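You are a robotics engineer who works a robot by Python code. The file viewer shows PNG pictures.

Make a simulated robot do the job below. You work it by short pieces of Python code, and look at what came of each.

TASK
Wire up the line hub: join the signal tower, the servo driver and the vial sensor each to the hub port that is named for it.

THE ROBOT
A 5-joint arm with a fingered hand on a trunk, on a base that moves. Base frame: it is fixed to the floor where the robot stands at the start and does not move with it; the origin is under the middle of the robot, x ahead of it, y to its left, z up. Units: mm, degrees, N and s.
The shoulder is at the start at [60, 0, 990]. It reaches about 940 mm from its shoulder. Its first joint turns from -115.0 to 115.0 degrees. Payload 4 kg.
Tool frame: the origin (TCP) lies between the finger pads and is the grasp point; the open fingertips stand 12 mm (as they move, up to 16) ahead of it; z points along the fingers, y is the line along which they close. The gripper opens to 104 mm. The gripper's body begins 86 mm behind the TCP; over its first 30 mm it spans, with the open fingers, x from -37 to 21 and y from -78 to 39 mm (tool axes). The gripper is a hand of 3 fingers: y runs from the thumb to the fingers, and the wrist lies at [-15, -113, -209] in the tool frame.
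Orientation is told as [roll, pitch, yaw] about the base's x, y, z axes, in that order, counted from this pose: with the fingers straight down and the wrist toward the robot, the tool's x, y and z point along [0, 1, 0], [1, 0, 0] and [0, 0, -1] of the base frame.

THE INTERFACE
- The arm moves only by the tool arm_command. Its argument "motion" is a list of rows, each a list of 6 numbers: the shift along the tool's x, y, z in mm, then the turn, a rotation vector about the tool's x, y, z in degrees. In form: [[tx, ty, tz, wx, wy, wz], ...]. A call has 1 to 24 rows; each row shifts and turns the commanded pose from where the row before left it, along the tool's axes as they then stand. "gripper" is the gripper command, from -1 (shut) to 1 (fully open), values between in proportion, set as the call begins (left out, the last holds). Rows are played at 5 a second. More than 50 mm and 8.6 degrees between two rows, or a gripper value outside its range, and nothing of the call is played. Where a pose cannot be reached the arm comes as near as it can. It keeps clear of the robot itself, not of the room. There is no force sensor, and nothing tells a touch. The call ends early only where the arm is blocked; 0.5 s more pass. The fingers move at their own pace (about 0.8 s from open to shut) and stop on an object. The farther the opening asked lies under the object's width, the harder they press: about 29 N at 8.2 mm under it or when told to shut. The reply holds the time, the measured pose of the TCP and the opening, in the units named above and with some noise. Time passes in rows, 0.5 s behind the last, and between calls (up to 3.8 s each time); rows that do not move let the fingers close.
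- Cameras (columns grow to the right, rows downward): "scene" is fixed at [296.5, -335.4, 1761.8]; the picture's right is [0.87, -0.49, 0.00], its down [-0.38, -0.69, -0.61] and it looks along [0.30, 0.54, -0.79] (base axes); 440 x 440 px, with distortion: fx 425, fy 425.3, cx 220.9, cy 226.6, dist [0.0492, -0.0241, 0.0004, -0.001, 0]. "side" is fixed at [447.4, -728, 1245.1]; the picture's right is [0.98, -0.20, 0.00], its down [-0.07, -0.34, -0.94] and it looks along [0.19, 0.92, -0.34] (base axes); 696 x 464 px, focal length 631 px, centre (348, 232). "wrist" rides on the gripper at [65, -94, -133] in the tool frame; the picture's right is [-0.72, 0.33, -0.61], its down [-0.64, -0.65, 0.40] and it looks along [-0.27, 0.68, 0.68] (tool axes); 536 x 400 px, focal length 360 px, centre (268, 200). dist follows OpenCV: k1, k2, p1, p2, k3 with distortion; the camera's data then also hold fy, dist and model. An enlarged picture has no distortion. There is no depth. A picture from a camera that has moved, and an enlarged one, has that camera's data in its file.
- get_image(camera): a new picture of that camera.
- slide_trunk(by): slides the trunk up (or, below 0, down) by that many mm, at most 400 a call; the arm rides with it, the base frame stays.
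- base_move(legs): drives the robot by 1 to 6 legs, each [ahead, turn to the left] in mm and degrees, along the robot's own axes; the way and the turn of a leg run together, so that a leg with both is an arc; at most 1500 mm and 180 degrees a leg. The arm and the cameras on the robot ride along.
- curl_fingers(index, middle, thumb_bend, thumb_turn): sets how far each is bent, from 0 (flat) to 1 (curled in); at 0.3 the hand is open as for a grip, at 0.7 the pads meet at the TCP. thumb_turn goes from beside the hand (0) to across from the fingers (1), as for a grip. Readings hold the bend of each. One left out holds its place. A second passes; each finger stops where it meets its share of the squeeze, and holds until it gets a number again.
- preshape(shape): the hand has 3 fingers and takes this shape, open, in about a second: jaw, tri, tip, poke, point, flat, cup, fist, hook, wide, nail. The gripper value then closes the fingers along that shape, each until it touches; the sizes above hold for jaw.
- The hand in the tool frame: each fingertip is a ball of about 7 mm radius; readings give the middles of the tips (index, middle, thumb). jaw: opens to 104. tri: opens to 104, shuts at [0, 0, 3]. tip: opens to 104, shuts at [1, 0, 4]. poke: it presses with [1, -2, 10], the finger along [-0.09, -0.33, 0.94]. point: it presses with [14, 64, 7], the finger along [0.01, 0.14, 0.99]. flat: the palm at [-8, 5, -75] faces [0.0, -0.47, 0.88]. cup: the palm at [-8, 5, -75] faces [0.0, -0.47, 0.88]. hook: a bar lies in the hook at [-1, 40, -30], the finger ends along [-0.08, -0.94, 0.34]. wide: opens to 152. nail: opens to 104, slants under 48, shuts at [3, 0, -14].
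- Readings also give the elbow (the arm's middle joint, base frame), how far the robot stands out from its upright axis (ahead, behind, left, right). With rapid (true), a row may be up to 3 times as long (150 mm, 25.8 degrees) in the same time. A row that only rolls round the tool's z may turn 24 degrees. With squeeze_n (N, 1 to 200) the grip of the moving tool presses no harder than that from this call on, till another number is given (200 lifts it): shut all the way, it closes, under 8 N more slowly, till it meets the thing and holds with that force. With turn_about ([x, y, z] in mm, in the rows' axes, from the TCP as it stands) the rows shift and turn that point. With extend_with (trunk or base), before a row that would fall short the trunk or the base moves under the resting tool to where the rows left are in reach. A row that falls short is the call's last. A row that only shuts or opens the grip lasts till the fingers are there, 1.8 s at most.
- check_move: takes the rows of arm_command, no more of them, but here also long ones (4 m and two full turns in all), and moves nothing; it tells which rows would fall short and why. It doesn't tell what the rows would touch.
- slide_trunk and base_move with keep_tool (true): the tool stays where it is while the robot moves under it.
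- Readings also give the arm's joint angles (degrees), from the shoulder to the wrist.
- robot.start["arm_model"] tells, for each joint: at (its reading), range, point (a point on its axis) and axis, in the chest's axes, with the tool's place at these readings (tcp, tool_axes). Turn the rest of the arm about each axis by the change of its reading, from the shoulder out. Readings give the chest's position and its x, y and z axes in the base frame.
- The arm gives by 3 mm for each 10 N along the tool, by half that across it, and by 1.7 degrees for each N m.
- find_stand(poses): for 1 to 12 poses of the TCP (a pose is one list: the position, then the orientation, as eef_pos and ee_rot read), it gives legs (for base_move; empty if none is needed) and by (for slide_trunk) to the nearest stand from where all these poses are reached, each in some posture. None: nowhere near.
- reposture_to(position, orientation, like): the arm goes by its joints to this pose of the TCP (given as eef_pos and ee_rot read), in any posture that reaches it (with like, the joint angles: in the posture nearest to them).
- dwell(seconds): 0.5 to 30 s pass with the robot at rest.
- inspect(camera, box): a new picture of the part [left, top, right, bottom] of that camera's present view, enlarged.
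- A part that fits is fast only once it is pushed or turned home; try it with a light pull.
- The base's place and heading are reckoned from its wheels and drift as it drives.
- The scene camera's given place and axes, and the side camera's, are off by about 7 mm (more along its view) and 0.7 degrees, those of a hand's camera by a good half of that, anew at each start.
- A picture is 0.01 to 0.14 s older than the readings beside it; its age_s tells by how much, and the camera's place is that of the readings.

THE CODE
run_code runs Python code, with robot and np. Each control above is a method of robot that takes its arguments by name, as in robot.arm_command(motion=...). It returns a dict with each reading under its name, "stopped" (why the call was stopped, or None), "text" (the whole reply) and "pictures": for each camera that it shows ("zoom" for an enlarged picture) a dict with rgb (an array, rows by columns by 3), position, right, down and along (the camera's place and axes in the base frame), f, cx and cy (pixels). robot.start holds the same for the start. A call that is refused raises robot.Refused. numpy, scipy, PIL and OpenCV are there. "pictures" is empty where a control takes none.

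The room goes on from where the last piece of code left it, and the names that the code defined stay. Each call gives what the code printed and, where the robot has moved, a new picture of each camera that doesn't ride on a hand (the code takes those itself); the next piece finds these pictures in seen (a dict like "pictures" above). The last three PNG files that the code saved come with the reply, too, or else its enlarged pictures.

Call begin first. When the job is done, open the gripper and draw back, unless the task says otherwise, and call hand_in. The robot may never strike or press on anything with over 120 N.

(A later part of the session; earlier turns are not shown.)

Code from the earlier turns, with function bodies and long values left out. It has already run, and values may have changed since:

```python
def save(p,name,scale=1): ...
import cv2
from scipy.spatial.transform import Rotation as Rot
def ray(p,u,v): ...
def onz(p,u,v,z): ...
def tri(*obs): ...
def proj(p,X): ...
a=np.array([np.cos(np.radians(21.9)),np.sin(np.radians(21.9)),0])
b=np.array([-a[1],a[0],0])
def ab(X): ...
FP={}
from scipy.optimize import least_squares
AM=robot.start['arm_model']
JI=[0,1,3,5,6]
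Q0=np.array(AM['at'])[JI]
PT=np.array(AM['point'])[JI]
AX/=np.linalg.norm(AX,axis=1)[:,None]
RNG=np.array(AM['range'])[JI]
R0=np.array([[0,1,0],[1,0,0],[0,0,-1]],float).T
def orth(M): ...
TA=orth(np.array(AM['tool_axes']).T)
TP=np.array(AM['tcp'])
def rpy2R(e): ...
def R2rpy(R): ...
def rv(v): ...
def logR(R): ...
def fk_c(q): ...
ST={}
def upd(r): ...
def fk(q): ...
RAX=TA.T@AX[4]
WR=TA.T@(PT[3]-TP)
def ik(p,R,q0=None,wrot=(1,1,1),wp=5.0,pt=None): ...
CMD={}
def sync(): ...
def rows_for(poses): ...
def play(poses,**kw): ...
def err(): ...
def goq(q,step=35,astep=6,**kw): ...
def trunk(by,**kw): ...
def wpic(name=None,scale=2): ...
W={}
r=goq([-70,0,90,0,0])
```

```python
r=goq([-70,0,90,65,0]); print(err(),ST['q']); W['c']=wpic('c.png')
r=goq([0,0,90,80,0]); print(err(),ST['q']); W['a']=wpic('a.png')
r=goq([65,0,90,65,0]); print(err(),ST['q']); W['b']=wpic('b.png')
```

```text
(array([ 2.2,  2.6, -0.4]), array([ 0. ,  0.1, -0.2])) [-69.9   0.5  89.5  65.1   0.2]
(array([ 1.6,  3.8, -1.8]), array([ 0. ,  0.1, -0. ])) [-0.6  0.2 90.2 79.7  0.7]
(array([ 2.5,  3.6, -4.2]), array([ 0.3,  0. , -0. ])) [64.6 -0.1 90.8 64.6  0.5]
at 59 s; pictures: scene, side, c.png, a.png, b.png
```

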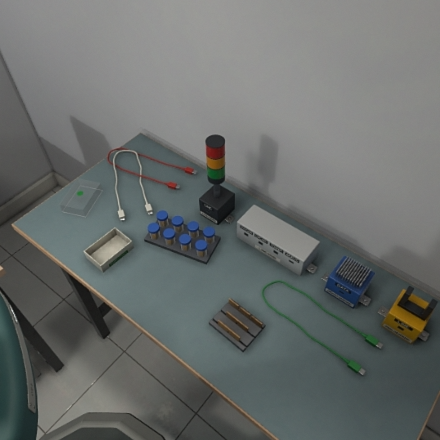

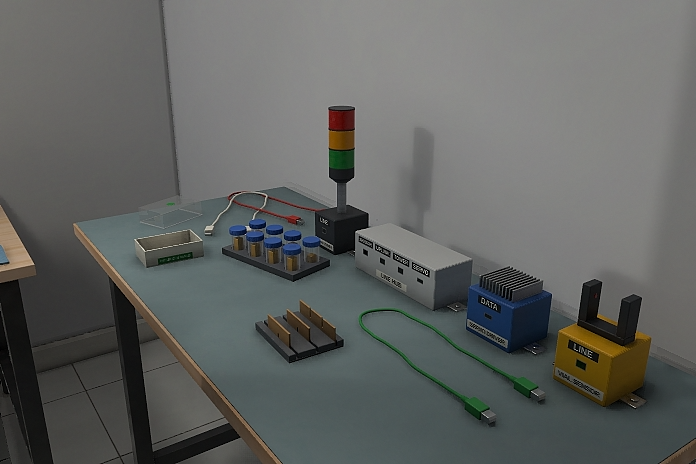

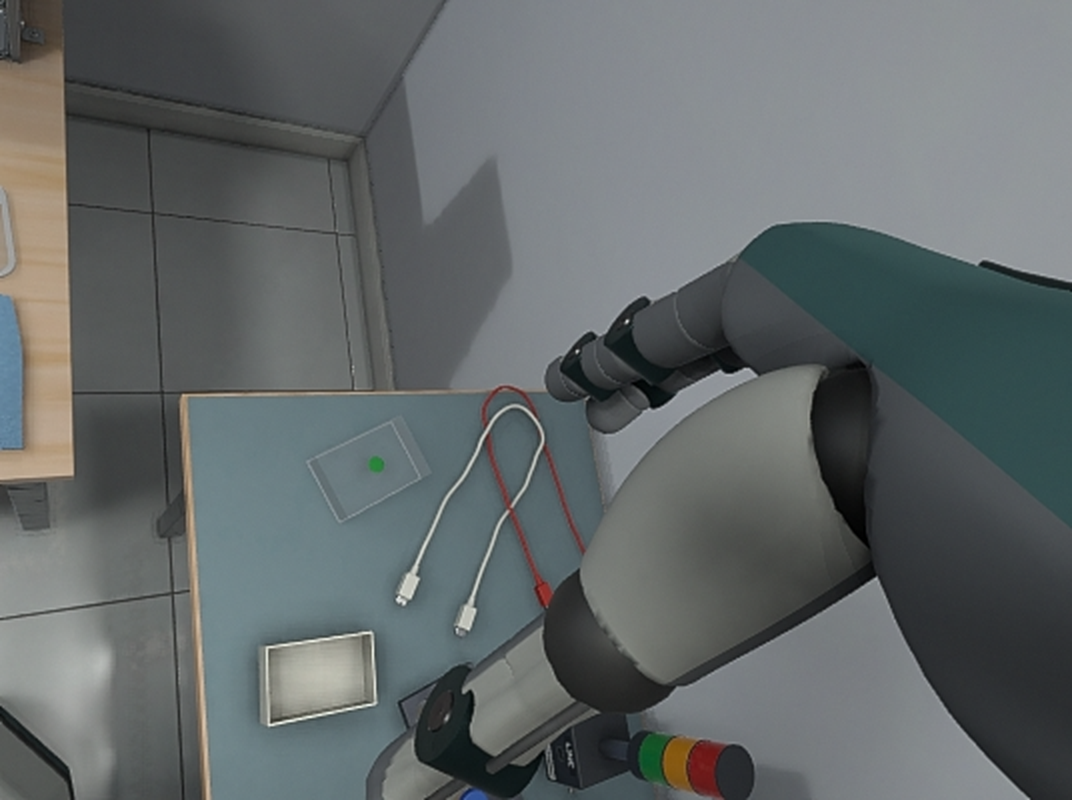

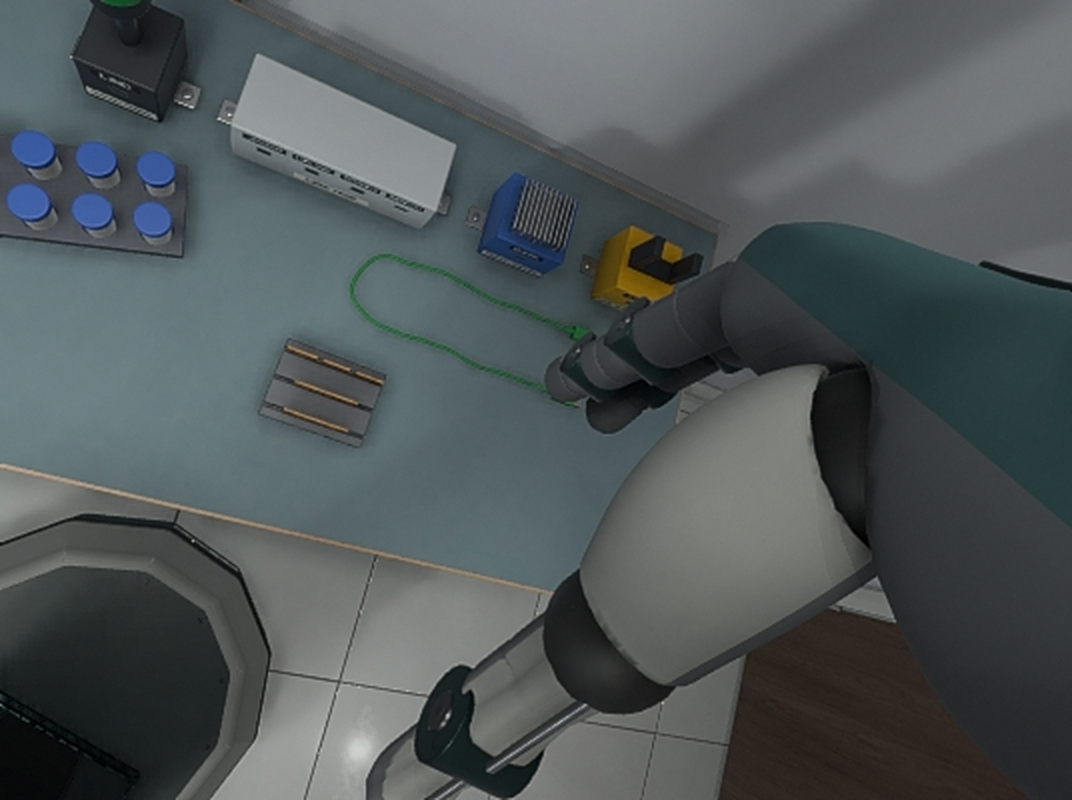

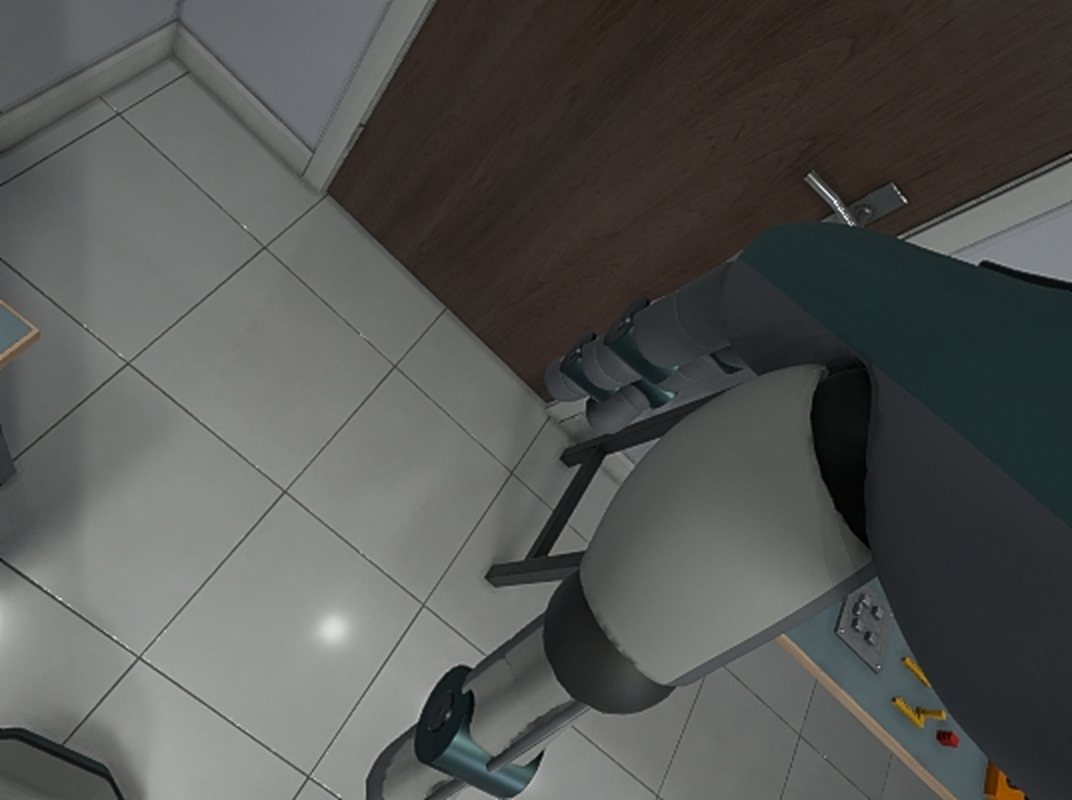

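```python
def w2(p,u,v,z): return ab(onz(p,u/2,v/2,z))
print('right corner',w2(W['b'],175,57,0),'door',w2(W['b'],328,192,0),w2(W['b'],548,403,0),'leg',w2(W['b'],487,578,0),w2(W['b'],562,458,0),'table FR',w2(W['b'],38,332,815),'tleg',w2(W['b'],15,470,0),'other table',w2(W['b'],778,637,815),w2(W['b'],945,799,815))
print('left table',w2(W['c'],73,476,815),w2(W['c'],65,0,815),w2(W['c'],0,482,815),'its leg',w2(W['c'],35,528,0),'FL',w2(W['c'],181,395,815),'leg',w2(W['c'],165,535,0))
for u,v in [(0,464),(552,595),(715,235),(240,0)]: print(w2(W['a'],u,v,815))
print('tray',[w2(W['a'],u,v,825) for u,v in [(289,339),(386,376),(360,446),(259,412)]])
print('rack',[w2(W['a'],u,v,825) for u,v in [(187,166),(184,257),(0,237)]])
print('box',[w2(W['c'],u,v,845) for u,v in [(260,647),(374,632),(377,705),(262,725)]])
print('lid',[w2(W['c'],u,v,815) for u,v in [(308,462),(392,420),(425,480),(341,521)]])
print('red',[w2(W['c'],u,v,820) for u,v in [(545,597),(510,510),(485,420),(505,388),(535,410),(583,550)]])
print('white',[w2(W['c'],u,v,820) for u,v in [(407,586),(440,510),(485,435),(515,407),(543,440),(510,510),(466,618)]])
print('base',[onz(W['a'],u/2,v/2,280) for u,v in [(80,515),(177,524),(243,570),(270,655),(255,755)]])
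```

```text
right corner [  883.04 -1446.97     0.  ] door [  443.82 -1475.72     0.  ] [ -339.43 -1484.79     0.  ] leg [-464.84 -993.88    0.  ] [ -461.31 -1387.93     0.  ] table FR [ 365.46 -589.45  815.  ] tleg [ 420.07 -565.37    0.  ] other table [-586.65 -921.13  815.  ] [-1031.18  -921.94   815.  ]
left table [271.4  459.86 815.  ] [271.4 970.4 815. ] [217.98 458.34 815.  ] its leg [220.82 510.82   0.  ] FL [363.65 535.66 815.  ] leg [428.95 474.5    0.  ]
[371.43  84.07 815.  ]
[ 372.36 -473.68  815.  ]
[ 876.65 -576.26  815.  ]
[877.1   41.33 815.  ]
tray [array([ 557.73, -109.48,  825.  ]), array([ 553.25, -213.58,  825.  ]), array([ 474.61, -209.56,  825.  ]), array([ 478.78, -105.01,  825.  ])]
rack [array([687.24,  30.52, 825.  ]), array([600.96,   5.12, 825.  ]), array([561.85, 146.2 , 825.  ])]
box [array([415.99, 282.35, 845.  ]), array([526.64, 275.71, 845.  ]), array([522.2 , 206.18, 845.  ]), array([413.11, 214.17, 845.  ])]
lid [array([483.62, 460.12, 815.  ]), array([584.13, 503.76, 815.  ]), array([616.44, 430.83, 815.  ]), array([513.26, 393.76, 815.  ])]
red [array([753.47, 275.5 , 820.  ]), array([721.87, 384.97, 820.  ]), array([704.56, 499.23, 820.  ]), array([740.52, 540.66, 820.  ]), array([781.35, 510.61, 820.  ]), array([821.54, 323.83, 820.  ])]
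white [array([577.78, 315.16, 820.  ]), array([628.38, 393.93, 820.  ]), array([701.58, 480.16, 820.  ]), array([751.32, 515.19, 820.  ]), array([786.52, 470.16, 820.  ]), array([721.87, 384.97, 820.  ]), array([644.  , 269.56, 820.  ])]
base [array([231.05, 176.98, 280.  ]), array([299.34,  59.21, 280.  ]), array([299.  , -69.54, 280.  ]), array([ 214.52, -194.27,  280.  ]), array([  77.3 , -277.69,  280.  ])]
at 59 s; pictures: none, as the robot has not moved
```

```python
CAMP=np.array([65,-94,-133.]); CAMR=orth(np.array([[-0.72,0.33,-0.61],[-0.64,-0.65,0.40],[-0.27,0.68,0.68]]).T)
def ba(A,B,Zz): return A*a+B*b+np.array([0,0,Zz])
TZ=815.
OBS={'hub':(717,802,-222,-8,881),'servo':(717,790,-372,-280,895),'sensor':(717,790,-518,-426,930),'towerb':(715,790,48,124,881),'tower':(728,775,62,110,1060),
 'rack':(555,690,0,190,868),'tray':(472,560,-215,-103,848),'box':(410,530,203,285,850),'lid':(480,620,390,505,850),'table':(365,880,-590,536,TZ),'wall':(885,1500,-2000,2000,3000)}
def handpts(tips=None):
    tips=ST['tips'] if tips is None else tips
    P=[(t,7,'tip%d'%i) for i,t in enumerate(tips)]
    P+=[(np.array([6,30,-72.]),13,'kn'),(np.array([-15,30,-72.]),13,'kn'),(np.array([-8,-10,-105.]),30,'palm'),(np.array([-10,-55,-130.]),40,'palm2'),(WR,58,'wrist'),(CAMP,22,'cam'),
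        (np.array([5,-42,-70.]),16,'thb')]
    for i in (0,1): P.append(((tips[i]+np.array([tips[i][0],30,-72]))/2+np.array([0,15,5]),11,'fmid'))
    P.append(((tips[2]+np.array([5,-42,-70]))/2+np.array([0,-6,0]),11,'tmid'))
    return P
def clear(p,R,skip=(),tips=None):
    best=(1e9,'','')
    for t,rad,n in handpts(tips):
        X=ab(p+R@t)
        for k,(a0,a1,b0,b1,zt) in OBS.items():
            if k in skip or (n,k) in skip: continue
            d=np.array([max(a0-X[0],X[0]-a1,0),max(b0-X[1],X[1]-b1,0),max(X[2]-zt,0)])
            dd=np.linalg.norm(d)-rad
            if dd<best[0]: best=(round(float(dd),1),n,k)
    return best
def qclear(q,**kw):
    qa=ST['q']; return min(clear(*fk(qa+(np.array(q)-qa)*t),**kw) for t in np.linspace(0.02,1,40))
def sgoq(q,mn=20,**kw):
    c=qclear(q)
    if c[0]<mn: raise Exception('clearance %s'%(c,))
    sync(); return goq(q,**kw)
def lookq(target,campos,px=(170,150),q0=None,q5=None):
    d=CAMR@np.array([(px[0]-268)/360,(px[1]-200)/360,1]); d/=np.linalg.norm(d)
    def f(q):
        p,R=fk(q); c=p+R@CAMP; v=target-c; v/=np.linalg.norm(v)
        return np.r_[(c-campos)*0.3,300*(R@d-v),0 if q5 is None else (q[4]-q5)*0.2]
    s=least_squares(f,ST['q'] if q0 is None else q0,bounds=(RNG[:,0]+1,RNG[:,1]-1)); p,R=fk(s.x)
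    print('look q',s.x,'cam',ab(p+R@CAMP),'tcp',ab(p),clear(p,R)); return s.x
def zoomat(cam,X,half,name=None,scale=1,p=None):
    if p is None: p=wpic() if cam=='wrist' else robot.start['pictures'][cam]
    u,v=proj(p,X); H,Wd=p['rgb'].shape[:2]; hw=half; hh=half*H/Wd
    u=min(max(u,hw),Wd-hw); v=min(max(v,hh),H-hh)
    z=robot.inspect(camera=cam,box=[int(round(u-hw)),int(round(v-hh)),int(round(u+hw)),int(round(v+hh))])['pictures']['zoom']
    if name: save(z,name,scale)
    return z
r=sgoq([0,0,100,50,0])
r=trunk(-200)
q=lookq(ba(717,-115,852),ba(440,-115,1030),q0=[0,20,110,10,0],q5=0)
print(qclear(q))
```

```text
look q [ -9.97  17.96 125.38 -18.53 -53.09] cam [ 446.06  -80.6  1030.78] tcp [ 595.32 -156.08  978.1 ] (111.5, 'tip0', 'hub')
(111.5, 'tip0', 'hub')
at 66 s; pictures: scene, side
```

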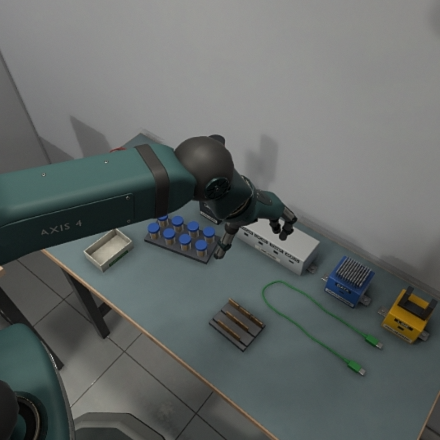

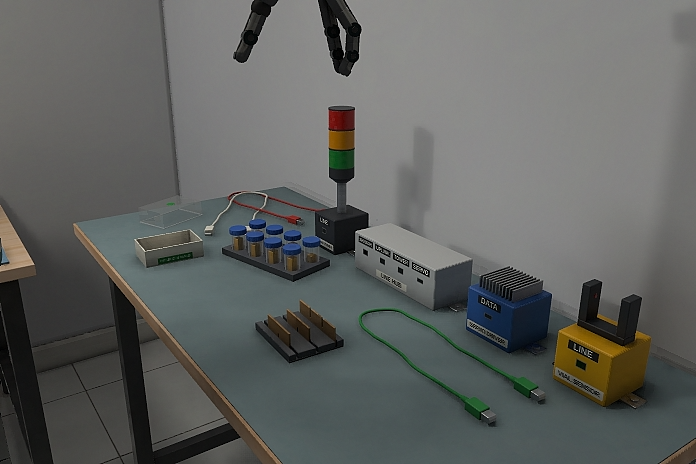

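```python
q=lookq(ba(717,-115,852),ba(440,-115,980),q0=[0,20,110,-10,-50],q5=-50,px=(200,140))
sgoq(q); print(err())
W['hub1']=wpic('a.png')
W['hub1a']=zoomat('wrist',ba(717,-68,852),60,'b.png',2,W['hub1'])
W['hub1b']=zoomat('wrist',ba(717,-162,852),60,'c.png',2,W['hub1'])
```

```text
look q [-11.16  23.99 127.91 -33.1  -73.55] cam [ 441.54 -102.19  980.41] tcp [ 606.22 -156.99  955.39] (85.3, 'tip0', 'hub')
(array([-2.1, -0.5, -0.7]), array([-0.4,  0.3,  0. ]))
at 70 s; pictures: scene, side, a.png, b.png, c.png
```

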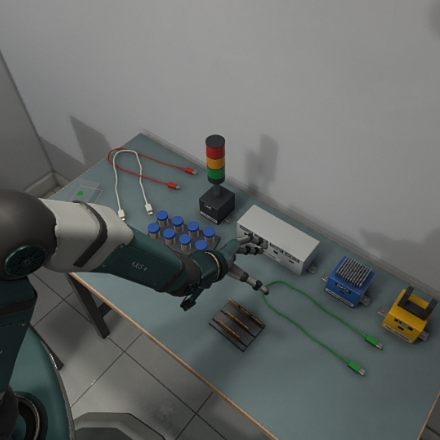

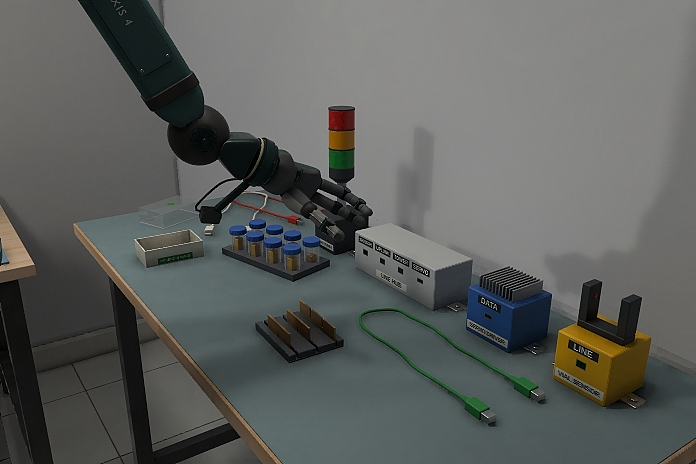

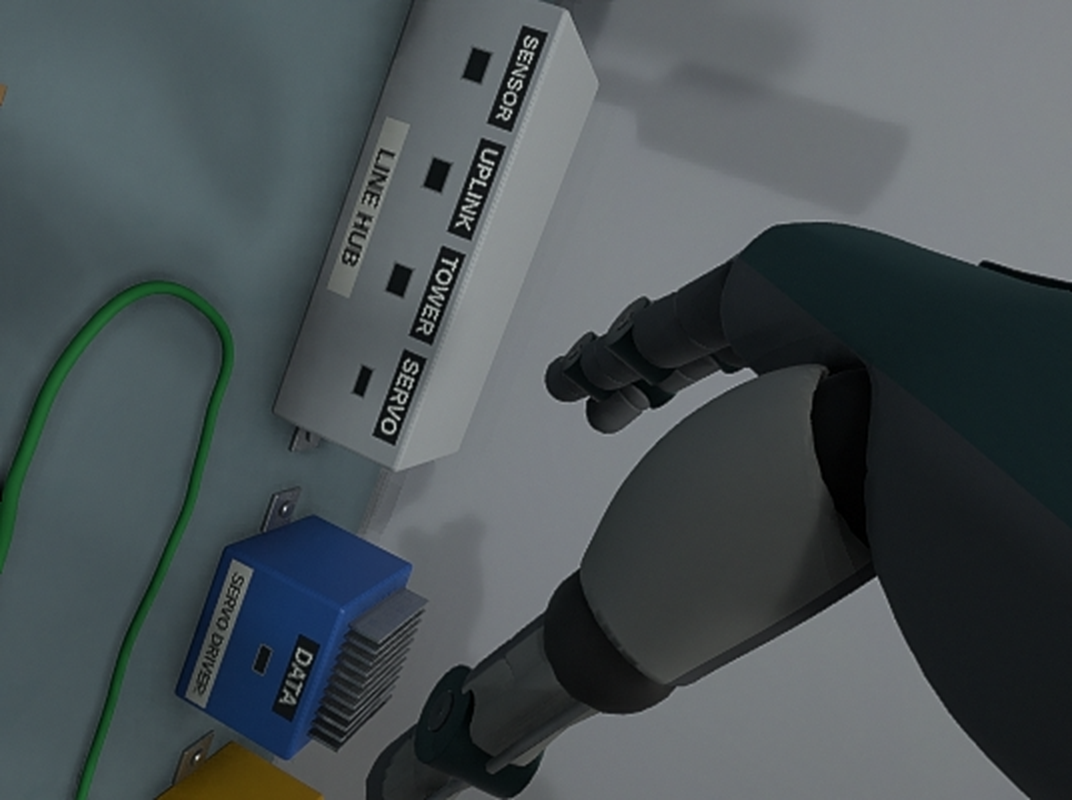

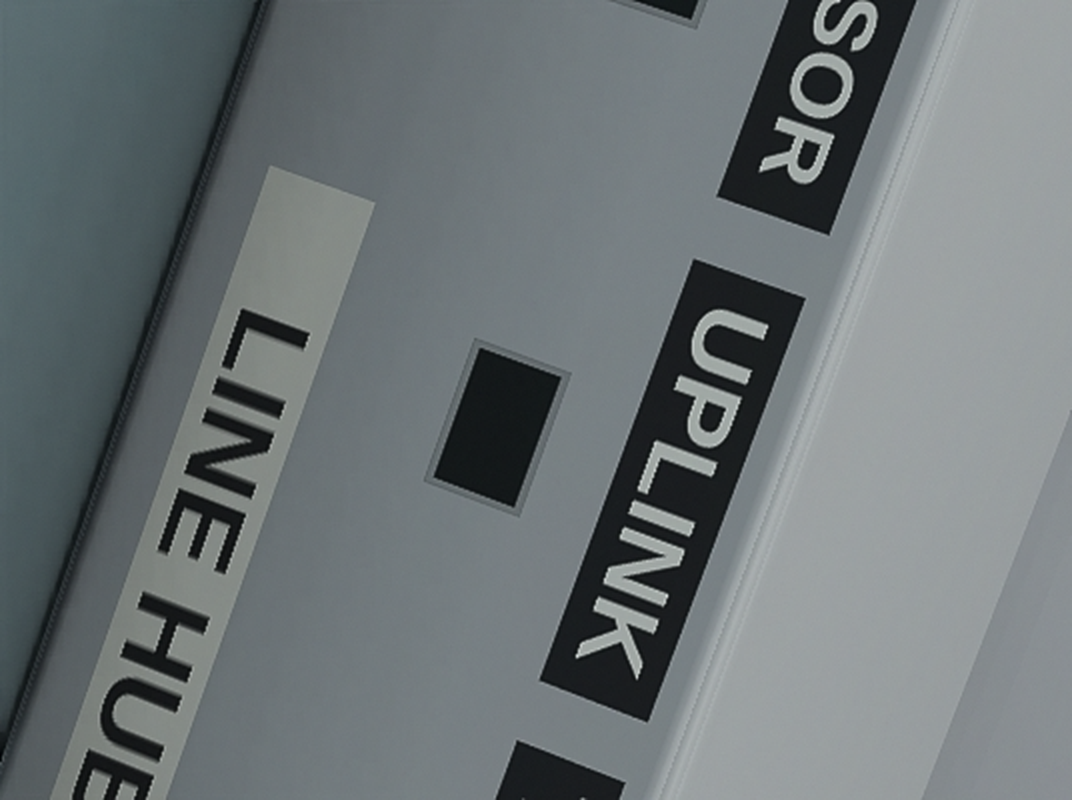

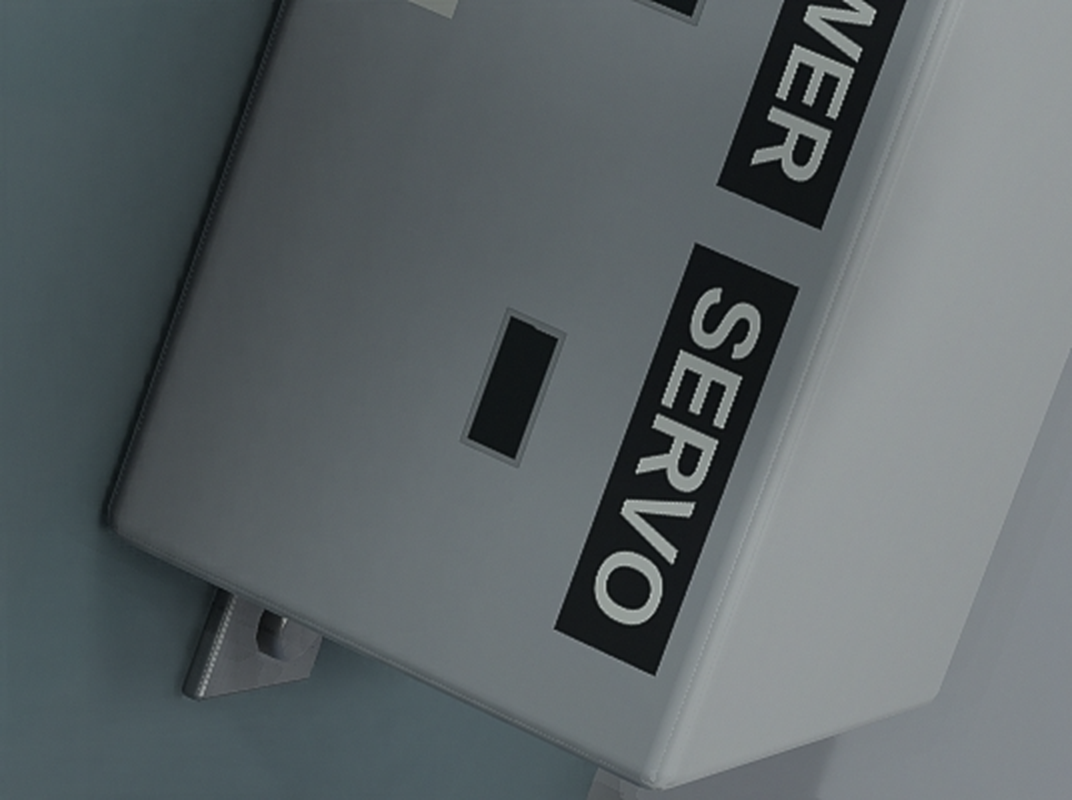

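```python
PS=[];QS=[]
for i in range(6):
    r=upd(robot.dwell(seconds=0.5)); PS.append(np.r_[r['eef_pos'],r['ee_rot']]); QS.append(np.r_[r['joint angles'],r['chest position']])
print(np.std(PS,0),np.std(QS,0))
print(W['hub1']['position'],W['hub1']['right'],W['hub1']['along'], W['hub1a']['position'],W['hub1a']['along'])
q=lookq(ba(630,-440,825),ba(520,-430,1030),q0=[25,40,80,20,0],px=(200,150),q5=0)
sgoq(q); print(err())
W['g1']=wpic('a.png')
W['g1a']=zoomat('wrist',ba(670,-425,825),50,'b.png',2,W['g1'])
W['g1b']=zoomat('wrist',ba(591,-425,825),50,'c.png',2,W['g1'])
```

```text
[0. 0. 0. 0. 0. 0.] [0. 0. 0. 0. 0. 0. 0. 0. 0. 0.]
[446.9  68.1 980.6] [0.08 0.43 0.9 ] [ 0.95  0.24 -0.21] [446.9  68.1 980.6] [ 0.95  0.24 -0.21]
look q [ 17.36  65.03  42.68  54.16 -54.02] cam [ 546.79 -395.29 1032.76] tcp [ 595.85 -489.9   893.51] (43.2, 'tip0', 'table')
Traceback (most recent call last):
  File "code12", line 8, in <module>
    sgoq(q); print(err())
    ~~~~^^^
  File "code10", line 29, in sgoq
    if c[0]<mn: raise Exception('clearance %s'%(c,))
                ^^^^^^^^^^^^^^^^^^^^^^^^^^^^^^^^^^^^
Exception: clearance (-7.0, 'tip1', 'servo')
at 73 s; pictures: scene, side
```

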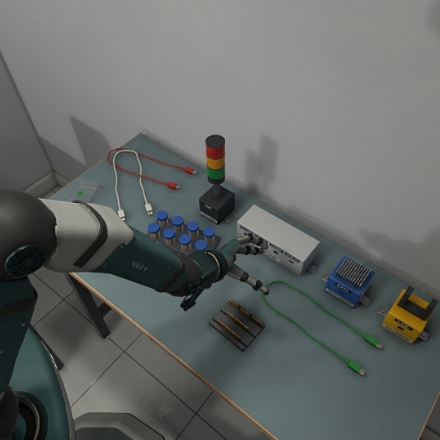

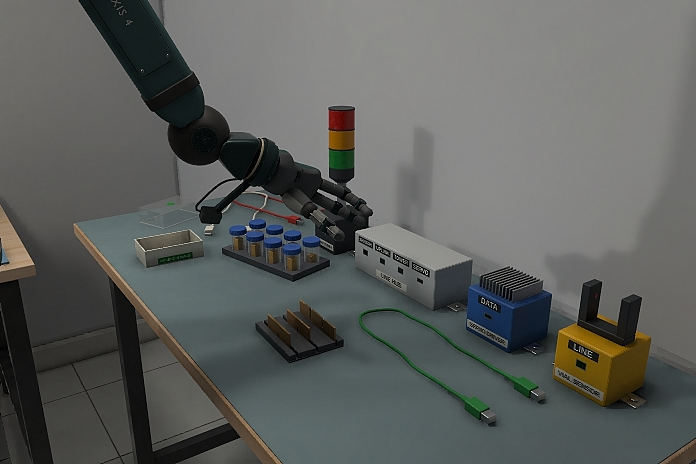

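```python
def raised(q,dz):
    p,R=fk(q); qq,e1,e2=ik(p+[0,0,dz],R,q0=np.array(q,float)); return qq
def pathclear(qs,**kw):
    best=(1e9,)
    for qa,qb in zip(qs[:-1],qs[1:]):
        best=min(best,min(clear(*fk(qa+(qb-qa)*t),**kw) for t in np.linspace(0.03,1,25)))
    return best
def via(q,mn=25,**kw):
    q=np.array(q,float); lim=min(mn,clear(*fk(q))[0]-1,clear(*fk(ST['q']))[0]-1)
    for dz in (0,50,100,150,200):
        qs=[ST['q'],q] if dz==0 else [ST['q'],raised(ST['q'],dz),raised(q,dz),q]
        c=pathclear(qs)
        if c[0]>=lim and lim>5:
            for qq in qs[1:]:
                sync(); r=goq(qq,**kw)
            return r
    raise Exception('no way %s'%(c,))
q=lookq(ba(630,-420,825),ba(520,-400,1050),q0=[25,40,80,20,0],px=(200,150),q5=0)
via(q); print(err())
W['g1']=wpic('a.png')
W['g1a']=zoomat('wrist',ba(670,-420,825),50,'b.png',2,W['g1'])
W['g1b']=zoomat('wrist',ba(591,-420,825),50,'c.png',2,W['g1'])
```

```text
look q [ 16.61  58.3   52.63  51.69 -48.88] cam [ 541.64 -371.44 1051.93] tcp [ 584.9  -465.26  910.24] (54.1, 'fmid', 'sensor')
(array([-0.5, -1.1, -0.6]), array([-0. ,  0.1,  0. ]))
at 78 s; pictures: scene, side, a.png, b.png, c.png
```

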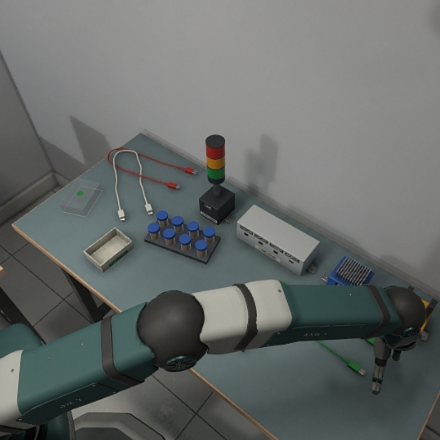

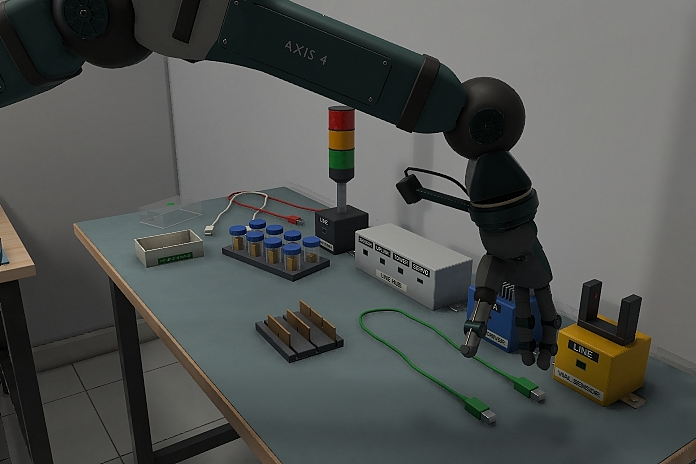

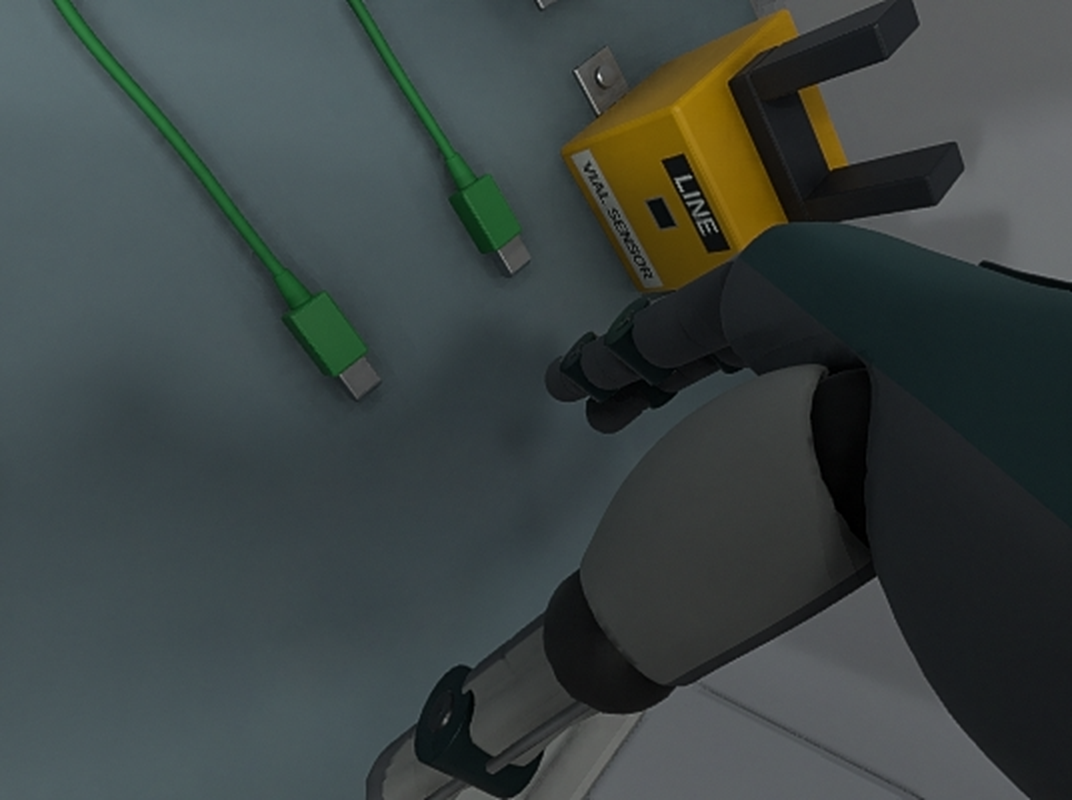

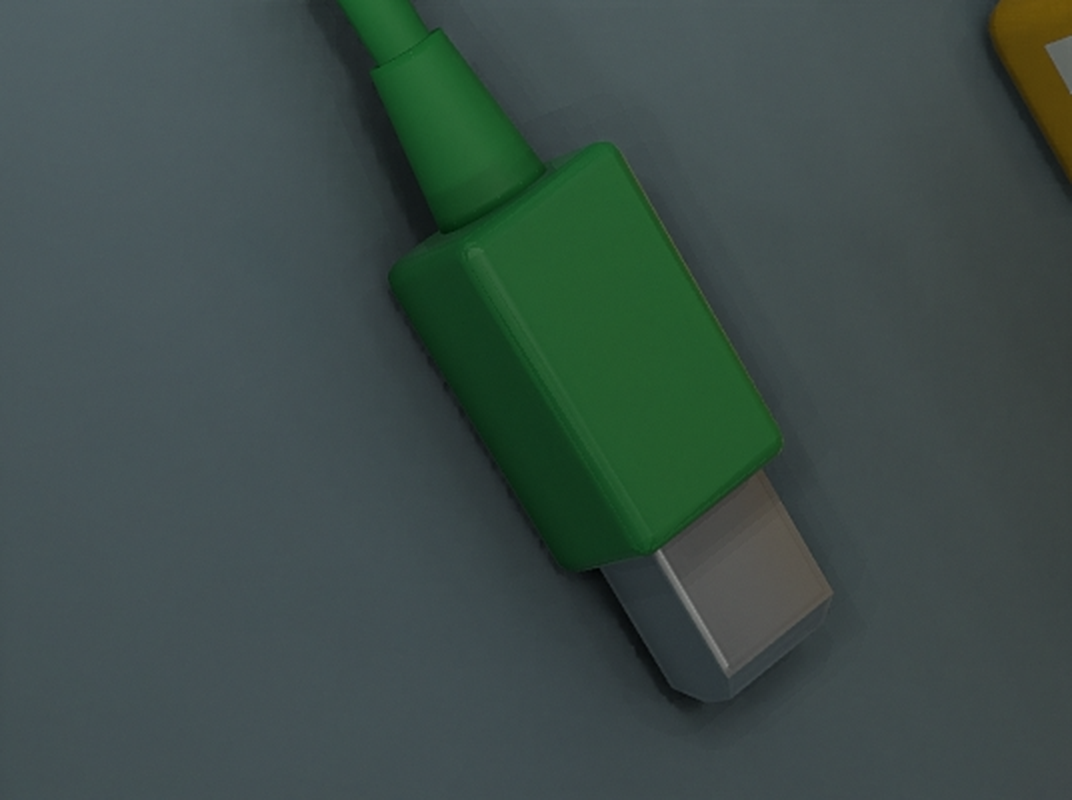

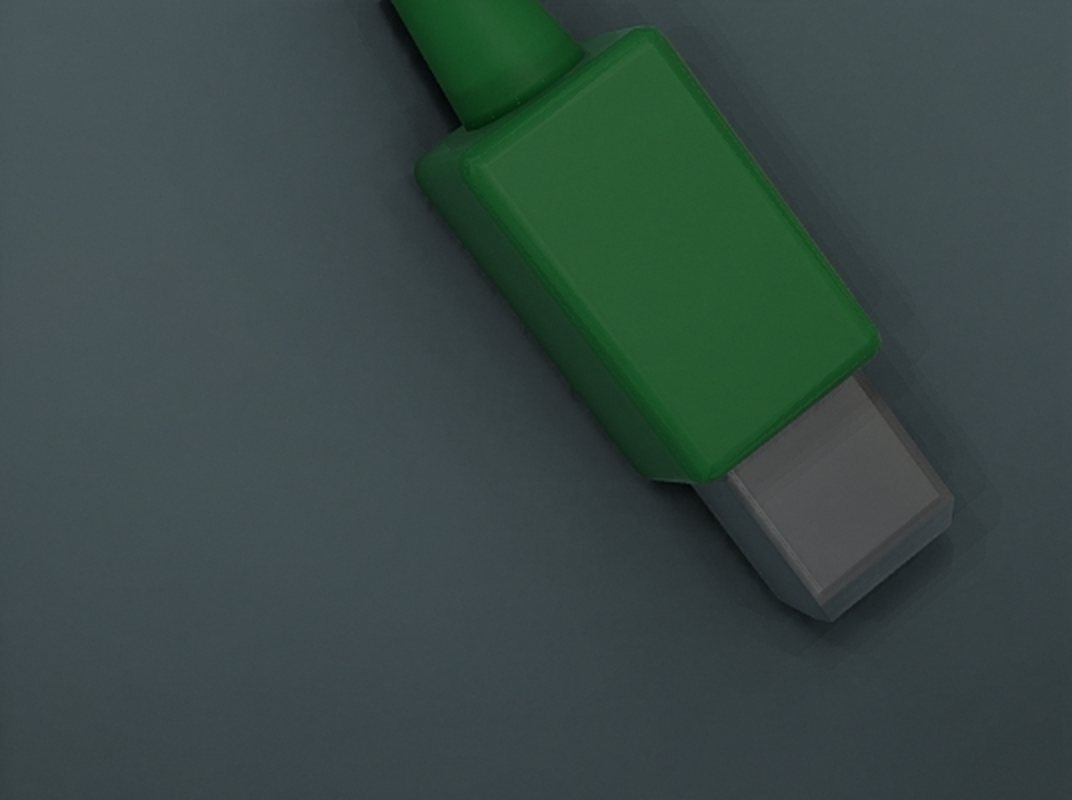

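```python
def ona(p,u,v,A):
    o,d=ray(p,u,v); return o+d*(A-o@a)/(d@a)
for n,u,v in [('SENSOR',477,65),('UPLINK',437,176),('TOWER',399,280),('SERVO',363,381),('servo',262,659),('lSENSOR',517,77),('lUP',476,189),('lTOW',437,294),('lSERVO',399,397),('lDATA',297,678)]:
    print(n,ab(ona(W['hub1'],u/2,v/2,717)))
print([ab(ona(W['hub1a'],u/2,v/2,717)) for u,v in [(479,348),(561,378),(514,508),(433,477),(694,260),(806,298),(648,721),(540,680)]])
print([ab(ona(W['hub1b'],u/2,v/2,717)) for u,v in [(512,317),(557,337),(514,460),(468,439)]])
print([ab(ona(W['g1'],u/2,v/2,717)) for u,v in [(660,213),(662,161),(683,154),(730,250),(708,253)]])
for k,z,pts in [('g1a',829,[(465,247),(612,140),(784,443),(648,556)]),('g1b',829,[(462,165),(650,25),(882,343),(707,486)]),('g1b',826.5,[(727,470),(857,372),(952,497),(822,600)])]:
    X=np.array([ab(onz(W[k],u/2,v/2,z)) for u,v in pts]); print(k,X.mean(0),np.linalg.norm(X-np.roll(X,1,0),axis=1))
```

```text
SENSOR [717.   -26.02 849.13]
UPLINK [717.   -71.87 849.3 ]
TOWER [ 717.   -116.65  849.25]
SERVO [ 717.   -161.69  849.58]
servo [ 717.   -295.52  849.71]
lSENSOR [717.   -25.58 866.75]
lUP [717.   -71.33 867.02]
lTOW [ 717.   -116.05  867.06]
lSERVO [ 717.   -161.62  867.21]
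lDATA [ 717.   -295.24  868.37]
[array([717.  , -65.45, 844.96]), array([717.  , -65.46, 853.48]), array([717.  , -77.69, 853.53]), array([717.  , -77.65, 845.03]), array([717.  , -51.84, 861.56]), array([717.  , -51.71, 872.73]), array([717.  , -91.13, 872.79]), array([717.  , -91.2 , 861.68])]
[array([ 717.  , -155.62,  846.98]), array([ 717.  , -155.62,  851.98]), array([ 717.  , -168.15,  852.17]), array([ 717.  , -168.14,  847.01])]
[array([ 717.  , -452.09,  859.84]), array([ 717.  , -433.9 ,  872.05]), array([ 717.  , -433.65,  881.84]), array([ 717.  , -470.88,  882.42]), array([ 717.  , -470.87,  872.45])]
g1a [ 676.16 -420.56  829.  ] [23.2  13.8  22.94 13.79]
g1b [ 602.13 -417.89  829.  ] [23.19 13.82 23.17 13.87]
g1b [ 601.93 -435.25  826.5 ] [ 9.93 10.11  9.88 10.47]
at 78 s; pictures: none, as the robot has not moved
```

```python
from scipy.ndimage import map_coordinates, gaussian_filter
LM={'pSENSOR':(-26,849.2,6.15,4.25),'pUPLINK':(-71.6,849.2,6.15,4.25),'pTOWER':(-116.6,849.2,6.15,4.25),'pSERVO':(-161.8,849.4,6.25,2.55),
 'lSENSOR':(-26,867,19.7,5.6),'lUPLINK':(-71.6,867,19.7,5.6),'lTOWER':(-116.6,867,19.7,5.6),'lSERVO':(-161.8,867,19.7,5.6),
 'pservo':(-298,849.4,6.25,2.55),'psensor':(-452,849.4,6.15,4.25),'ptower':(105,849.2,6.15,4.25)}
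def lmc(n,A=717):
    B,Zz,hb,hz=LM[n]; return np.array([ba(A,B+sb*hb,Zz+sz*hz) for sb,sz in [(1,1),(-1,1),(-1,-1),(1,-1)]])
def gray(p): return np.asarray(p['rgb']).astype(float).mean(2)
def refine_quad(g,c,w=3.0):
    c=np.array(c,float)
    for it in range(2):
        L=[];cen=c.mean(0)
        for i in range(4):
            p0,p1=c[i],c[(i+1)%4]; t=(p1-p0)/np.linalg.norm(p1-p0); n=np.array([-t[1],t[0]])
            if n@(p0-cen)<0:n=-n
            ss=np.linspace(.18,.82,25); ds=np.linspace(-w,w,25)
            P=p0+ss[:,None,None]*(p1-p0)+ds[None,:,None]*n
            v=map_coordinates(g,[P[...,1],P[...,0]],order=1); gr=np.maximum(np.diff(v,axis=1),0)**2; dm=(ds[1:]+ds[:-1])/2
            off=(gr*dm).sum(1)/(gr.sum(1)+1e-9); k=np.polyfit(ss,off,1)
            e=np.abs(off-np.polyval(k,ss)); m=e<max(2*np.median(e),.1); k=np.polyfit(ss[m],off[m],1)
            L.append((p0+n*k[1],p1+n*(k[0]+k[1])))
        cn=[]
        for i in range(4):
            (A0,A1),(B0,B1)=L[i-1],L[i]; s=np.linalg.solve(np.c_[A1-A0,B0-B1],B0-A0); cn.append(A0+s[0]*(A1-A0))
        c=np.array(cn)
    return c
def findquad(p,pred,maxd=1e9,tol=0.35):
    g=gaussian_filter(np.asarray(p['rgb']).astype(float).max(2),0.8); pred=np.array(pred); ar=cv2.contourArea(pred.astype(np.float32)); pc=pred.mean(0); best=None
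    for th in (14,18,22,26,30,35,40,46,52,60,70):
        cs,_=cv2.findContours((g<th).astype(np.uint8),cv2.RETR_LIST,cv2.CHAIN_APPROX_NONE)
        for c in cs:
            A=cv2.contourArea(c)
            if not 0.55*ar<A<1.6*ar: continue
            h=cv2.convexHull(c); 
            if A/cv2.contourArea(h)<0.85: continue
            qd=cv2.approxPolyDP(h,0.04*cv2.arcLength(h,True),True)[:,0].astype(float)
            if len(qd)!=4: continue
            cc=qd.mean(0); d=np.linalg.norm(cc-pc)
            if d>maxd: continue
            o=min(((np.linalg.norm((np.roll(qq,s,0)-cc)-(pred-pc),axis=1).max(),s,f) for f,qq in enumerate((qd,qd[::-1])) for s in range(4)))
            if o[0]>tol*np.sqrt(ar): continue
            sc=o[0]+0.05*d
            if best is None or sc<best[0]: best=(sc,np.roll((qd,qd[::-1])[o[2]],o[1],0))
    if best is None: return None
    c=refine_quad(gaussian_filter(gray(p),0.6),best[1])
    H,Wd=g.shape
    if c.min()<3 or c[:,0].max()>Wd-3 or c[:,1].max()>H-3: return None
    return c+0.5
OB=[]
def survey(names,cam='wrist',half=70,maxmm=14):
    p=wpic() if cam=='wrist' else robot.start['pictures'][cam]
    H,Wd=p['rgb'].shape[:2]; got=[]
    for n in names:
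        X=lmc(n); u,v=proj(p,X.mean(0))
        if not(10<u<Wd-10 and 10<v<H-10): continue
        z=zoomat(cam,X.mean(0),half,p=p); pred=np.array([proj(z,x) for x in X])
        c=findquad(z,pred,maxd=maxmm*z['f']/np.linalg.norm(X[0]-z['position']))
        if c is None: continue
        OB.append(dict(n=n,cam=cam,c=c,z={k:v for k,v in z.items() if k!='rgb'},p=ST['p'].copy(),R=ST['R'].copy(),q=ST['q'].copy(),t=ST['r']['t'])); got.append(n)
    print('got',got); return p
hubn=[n for n in LM if n[1:].isupper()]
survey(['psensor','pservo'],maxmm=22)
for tb,cp,q5,px in [(-380,(450,-330,1000),-60,(170,150)),(-100,(480,-150,1020),-60,(150,150)),(-100,(500,-20,1060),30,(170,150)),(-90,(470,-100,1080),-140,(180,170)),(60,(500,20,1060),-60,(180,130))]:
    q=lookq(ba(717,tb,852),ba(*cp),q0=[ST['q'][0],25,110,0,q5],px=px,q5=q5)
    try: via(q,mn=40)
    except Exception as e: print(e); continue
    p=survey(list(LM),maxmm=16)
save(p,'a.png',2)
```

```text
got ['psensor']
look q [   4.65   32.25  110.2   -24.54 -101.35] cam [ 471.8  -281.6  1001.21] tcp [ 631.12 -352.35  982.23] (65.4, 'tip0', 'servo')
got ['pservo', 'psensor']
look q [-17.67  23.69 119.67 -20.76 -96.27] cam [ 483.13  -93.06 1020.78] tcp [ 655.07 -103.58  987.99] (78.3, 'tip0', 'hub')
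got ['pSENSOR', 'pUPLINK', 'pTOWER', 'pSERVO', 'lSENSOR', 'lUPLINK', 'lTOWER', 'lSERVO']
look q [ -8.79  22.24 128.83 -15.3   34.47] cam [ 495.16  -39.59 1060.24] tcp [ 565.68 -108.12  915.05] (64.3, 'tip2', 'tray')
got ['pSENSOR', 'pUPLINK', 'pTOWER', 'pSERVO', 'lSENSOR', 'lUPLINK', 'lTOWER', 'lSERVO']
look q [ -21.33   16.54  124.66   -8.77 -137.49] cam [ 470.09 -105.96 1079.86] tcp [ 622.8   -62.89 1005.19] (83.2, 'fmid', 'rack')
got ['pSENSOR', 'pUPLINK', 'pTOWER', 'pSERVO', 'lUPLINK', 'lTOWER', 'lSERVO', 'ptower']
look q [-24.08  24.   109.25   2.98 -54.61] cam [ 500.35   16.28 1059.8 ] tcp [650.63 -19.71 976.91] (38.7, 'fmid', 'tower')
got ['pSENSOR', 'pUPLINK', 'pTOWER', 'lSENSOR', 'lUPLINK', 'lTOWER', 'ptower']
at 100 s; pictures: scene, side, a.png
```

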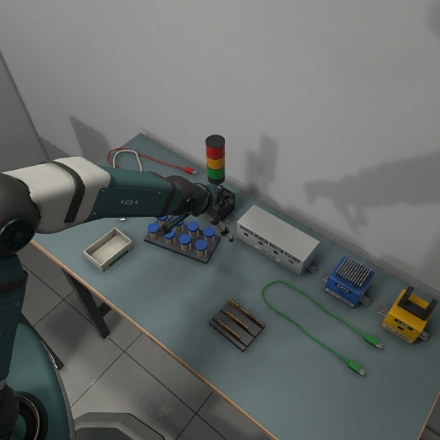

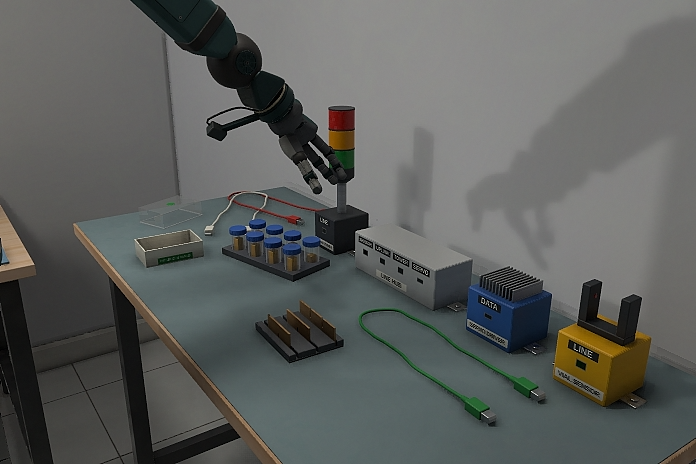

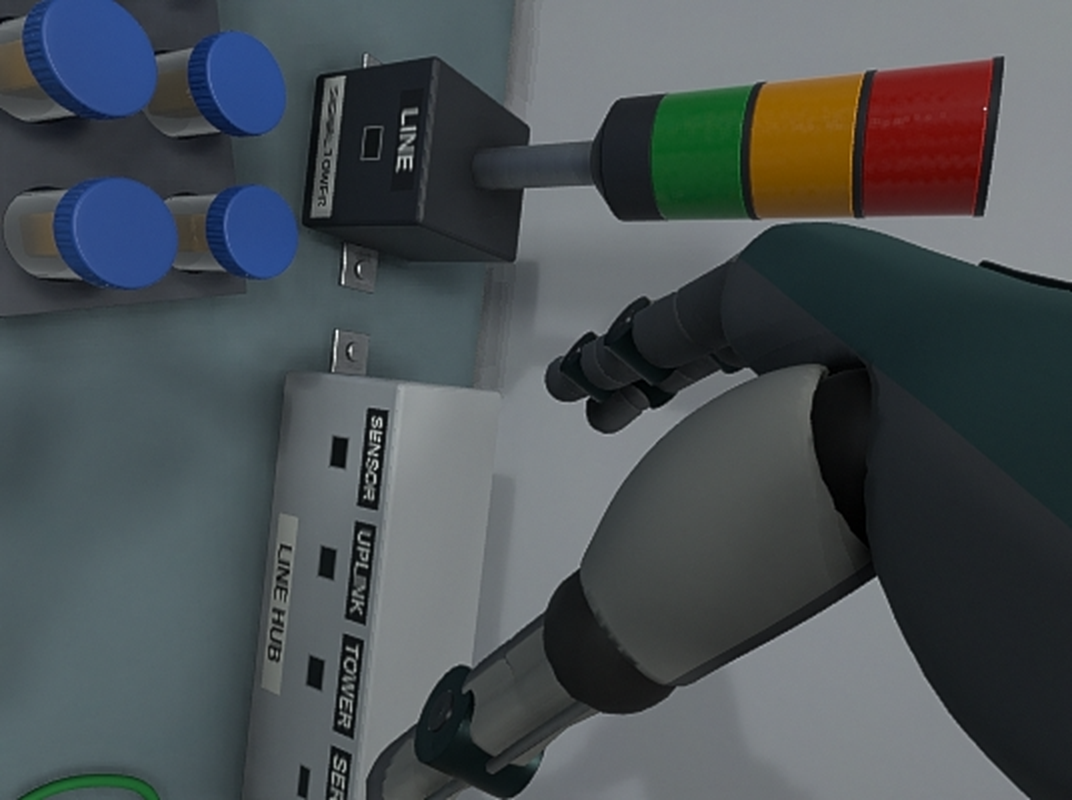

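```python
def camof(z): return np.array(z['position'],float),orth(np.array([z['right'],z['down'],z['along']]).T)
for o in OB[::8]:
    c,Rc=camof(o['z']); print(o['n'],o['R'].T@(c-o['p']),logR(CAMR.T@o['R'].T@Rc))
def ba_solve(OBs,verbose=True):
    names=sorted({o['n'] for o in OBs}); ts=sorted({(o['t']) for o in OBs if o['cam']=='wrist'})
    def unpack(x):
        he=x[:6]; yaw=x[6]; L={n:x[7+5*i:12+5*i] for i,n in enumerate(names)}; k=7+5*len(names)
        V={t:x[k+6*i:k+6+6*i] for i,t in enumerate(ts)}; k+=6*len(ts)
        return he,yaw,L,V,{'side':x[k:k+6],'scene':x[k+6:k+12]}
    def res(x):
        he,yaw,L,V,F=unpack(x); aa=rv([0,0,yaw])@a; bb=rv([0,0,yaw])@b; out=[]
        for o in OBs:
            A,B,Zz,hb,hz=L[o['n']]; X=np.array([A*aa+(B+sb*hb)*bb+[0,0,Zz+sz*hz] for sb,sz in [(1,1),(-1,1),(-1,-1),(1,-1)]])
            c,Rc=camof(o['z'])
            if o['cam']=='wrist':
                v=V[o['t']]; c=c+Rc@he[:3]+v[:3]; Rc=rv(v[3:])@Rc@rv(he[3:])
            else:
                d=F[o['cam']]; c=c+d[:3]; Rc=Rc@rv(d[3:])
            Y=(X-c)@Rc; uv=Y[:,:2]/Y[:,2:]*o['z']['f']+[o['z']['cx'],o['z']['cy']]
            out.append(((uv-o['c'])/0.6).ravel())
        for t in ts: out.append(V[t]/[.5,.5,.5,.15,.15,.15])
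        out.append(he/[4,4,4,.5,.5,.5])
        for k in F: out.append(F[k]/[8,8,8,.8,.8,.8])
        hp=[n for n in names if n[1:].isupper()]
        out.append(np.array([(L[n][0]-L[hp[0]][0])/0.2 for n in hp]))
        return np.concatenate(out)
    x0=np.r_[np.zeros(7),np.concatenate([[717,*LM[n]] for n in names]),np.zeros(6*len(ts)+12)]
    s=least_squares(res,x0,loss='soft_l1',f_scale=2)
    he,yaw,L,V,F=unpack(s.x)
    if verbose:
        print('he',he,'yaw',yaw); 
        for n in names: print(n,L[n])
        for t in ts: print(t,V[t])
        print(F); rr=res(s.x)[:8*len(OBs)].reshape(-1,8)*.6; print([(o['n'],o['cam'][:2],round(float(np.abs(e).max()),1)) for o,e in zip(OBs,rr)])
    return he,yaw,L,V,F
he,yaw,L,V,F=ba_solve(OB)
```

```text
psensor [  63.44  -94.71 -133.12] [0.12 0.4  0.01]
lUPLINK [  63.07  -95.08 -131.56] [0.11 0.21 0.12]
lUPLINK [  63.9   -93.5  -132.83] [0.01 0.15 0.01]
lTOWER [  65.89  -95.63 -130.83] [0.11 0.2  0.02]
lTOWER [  64.27  -95.6  -132.56] [0.17 0.15 0.21]
he [-1.06  1.67 -2.99  0.43 -0.06 -0.15] yaw 0.82962221848377
lSENSOR [728.09 -31.48 860.02  20.86   5.92]
lSERVO [ 728.15 -174.85  859.99   20.85    5.91]
lTOWER [ 727.98 -127.05  859.99   20.86    5.91]
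lUPLINK [728.04 -79.26 859.95  20.87   5.92]
pSENSOR [728.09 -31.46 840.98   6.47   4.48]
pSERVO [ 728.11 -174.94  840.98    6.6     2.84]
pTOWER [ 728.   -127.09  840.92    6.48    4.49]
pUPLINK [728.09 -79.27 840.96   6.48   4.49]
psensor [ 728.54 -469.18  840.19    6.5     4.49]
pservo [ 693.04 -315.45  861.76    5.73    2.46]
ptower [734.61 103.33 837.77   6.61   6.3 ]
77.9 [ 0.02  0.02 -0.01  0.02 -0.    0.  ]
82.9 [-0.02 -0.02  0.01 -0.03 -0.01 -0.02]
84.9 [-0.88 -0.08  0.23 -0.04  0.15  0.03]
90.0 [ 0.05 -0.09 -0.03  0.08  0.03  0.01]
97.1 [ 0.39 -0.    0.07 -0.14 -0.06  0.23]
100.3 [ 0.25  0.18 -0.27  0.16 -0.08 -0.21]
{'side': array([0., 0., 0., 0., 0., 0.]), 'scene': array([0., 0., 0., 0., 0., 0.])}
[('psensor', 'wr', 0.1), ('pservo', 'wr', 0.8), ('psensor', 'wr', 0.1), ('pSENSOR', 'wr', 0.2), ('pUPLINK', 'wr', 0.2), ('pTOWER', 'wr', 0.3), ('pSERVO', 'wr', 0.8), ('lSENSOR', 'wr', 0.3), ('lUPLINK', 'wr', 0.2), ('lTOWER', 'wr', 0.3), ('lSERVO', 'wr', 0.3), ('pSENSOR', 'wr', 0.2), ('pUPLINK', 'wr', 0.4), ('pTOWER', 'wr', 0.5), ('pSERVO', 'wr', 0.9), ('lSENSOR', 'wr', 0.4), ('lUPLINK', 'wr', 0.3), ('lTOWER', 'wr', 0.4), ('lSERVO', 'wr', 0.4), ('pSENSOR', 'wr', 2.2), ('pUPLINK', 'wr', 1.2), ('pTOWER', 'wr', 0.4), ('pSERVO', 'wr', 0.7), ('lUPLINK', 'wr', 1.2), ('lTOWER', 'wr', 0.6), ('lSERVO', 'wr', 1.0), ('ptower', 'wr', 41.4), ('pSENSOR', 'wr', 1.3), ('pUPLINK', 'wr', 0.6), ('pTOWER', 'wr', 0.7), ('lSENSOR', 'wr', 1.3), ('lUPLINK', 'wr', 0.7), ('lTOWER', 'wr', 1.3), ('ptower', 'wr', 12.6)]
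at 100 s; pictures: none, as the robot has not moved
```

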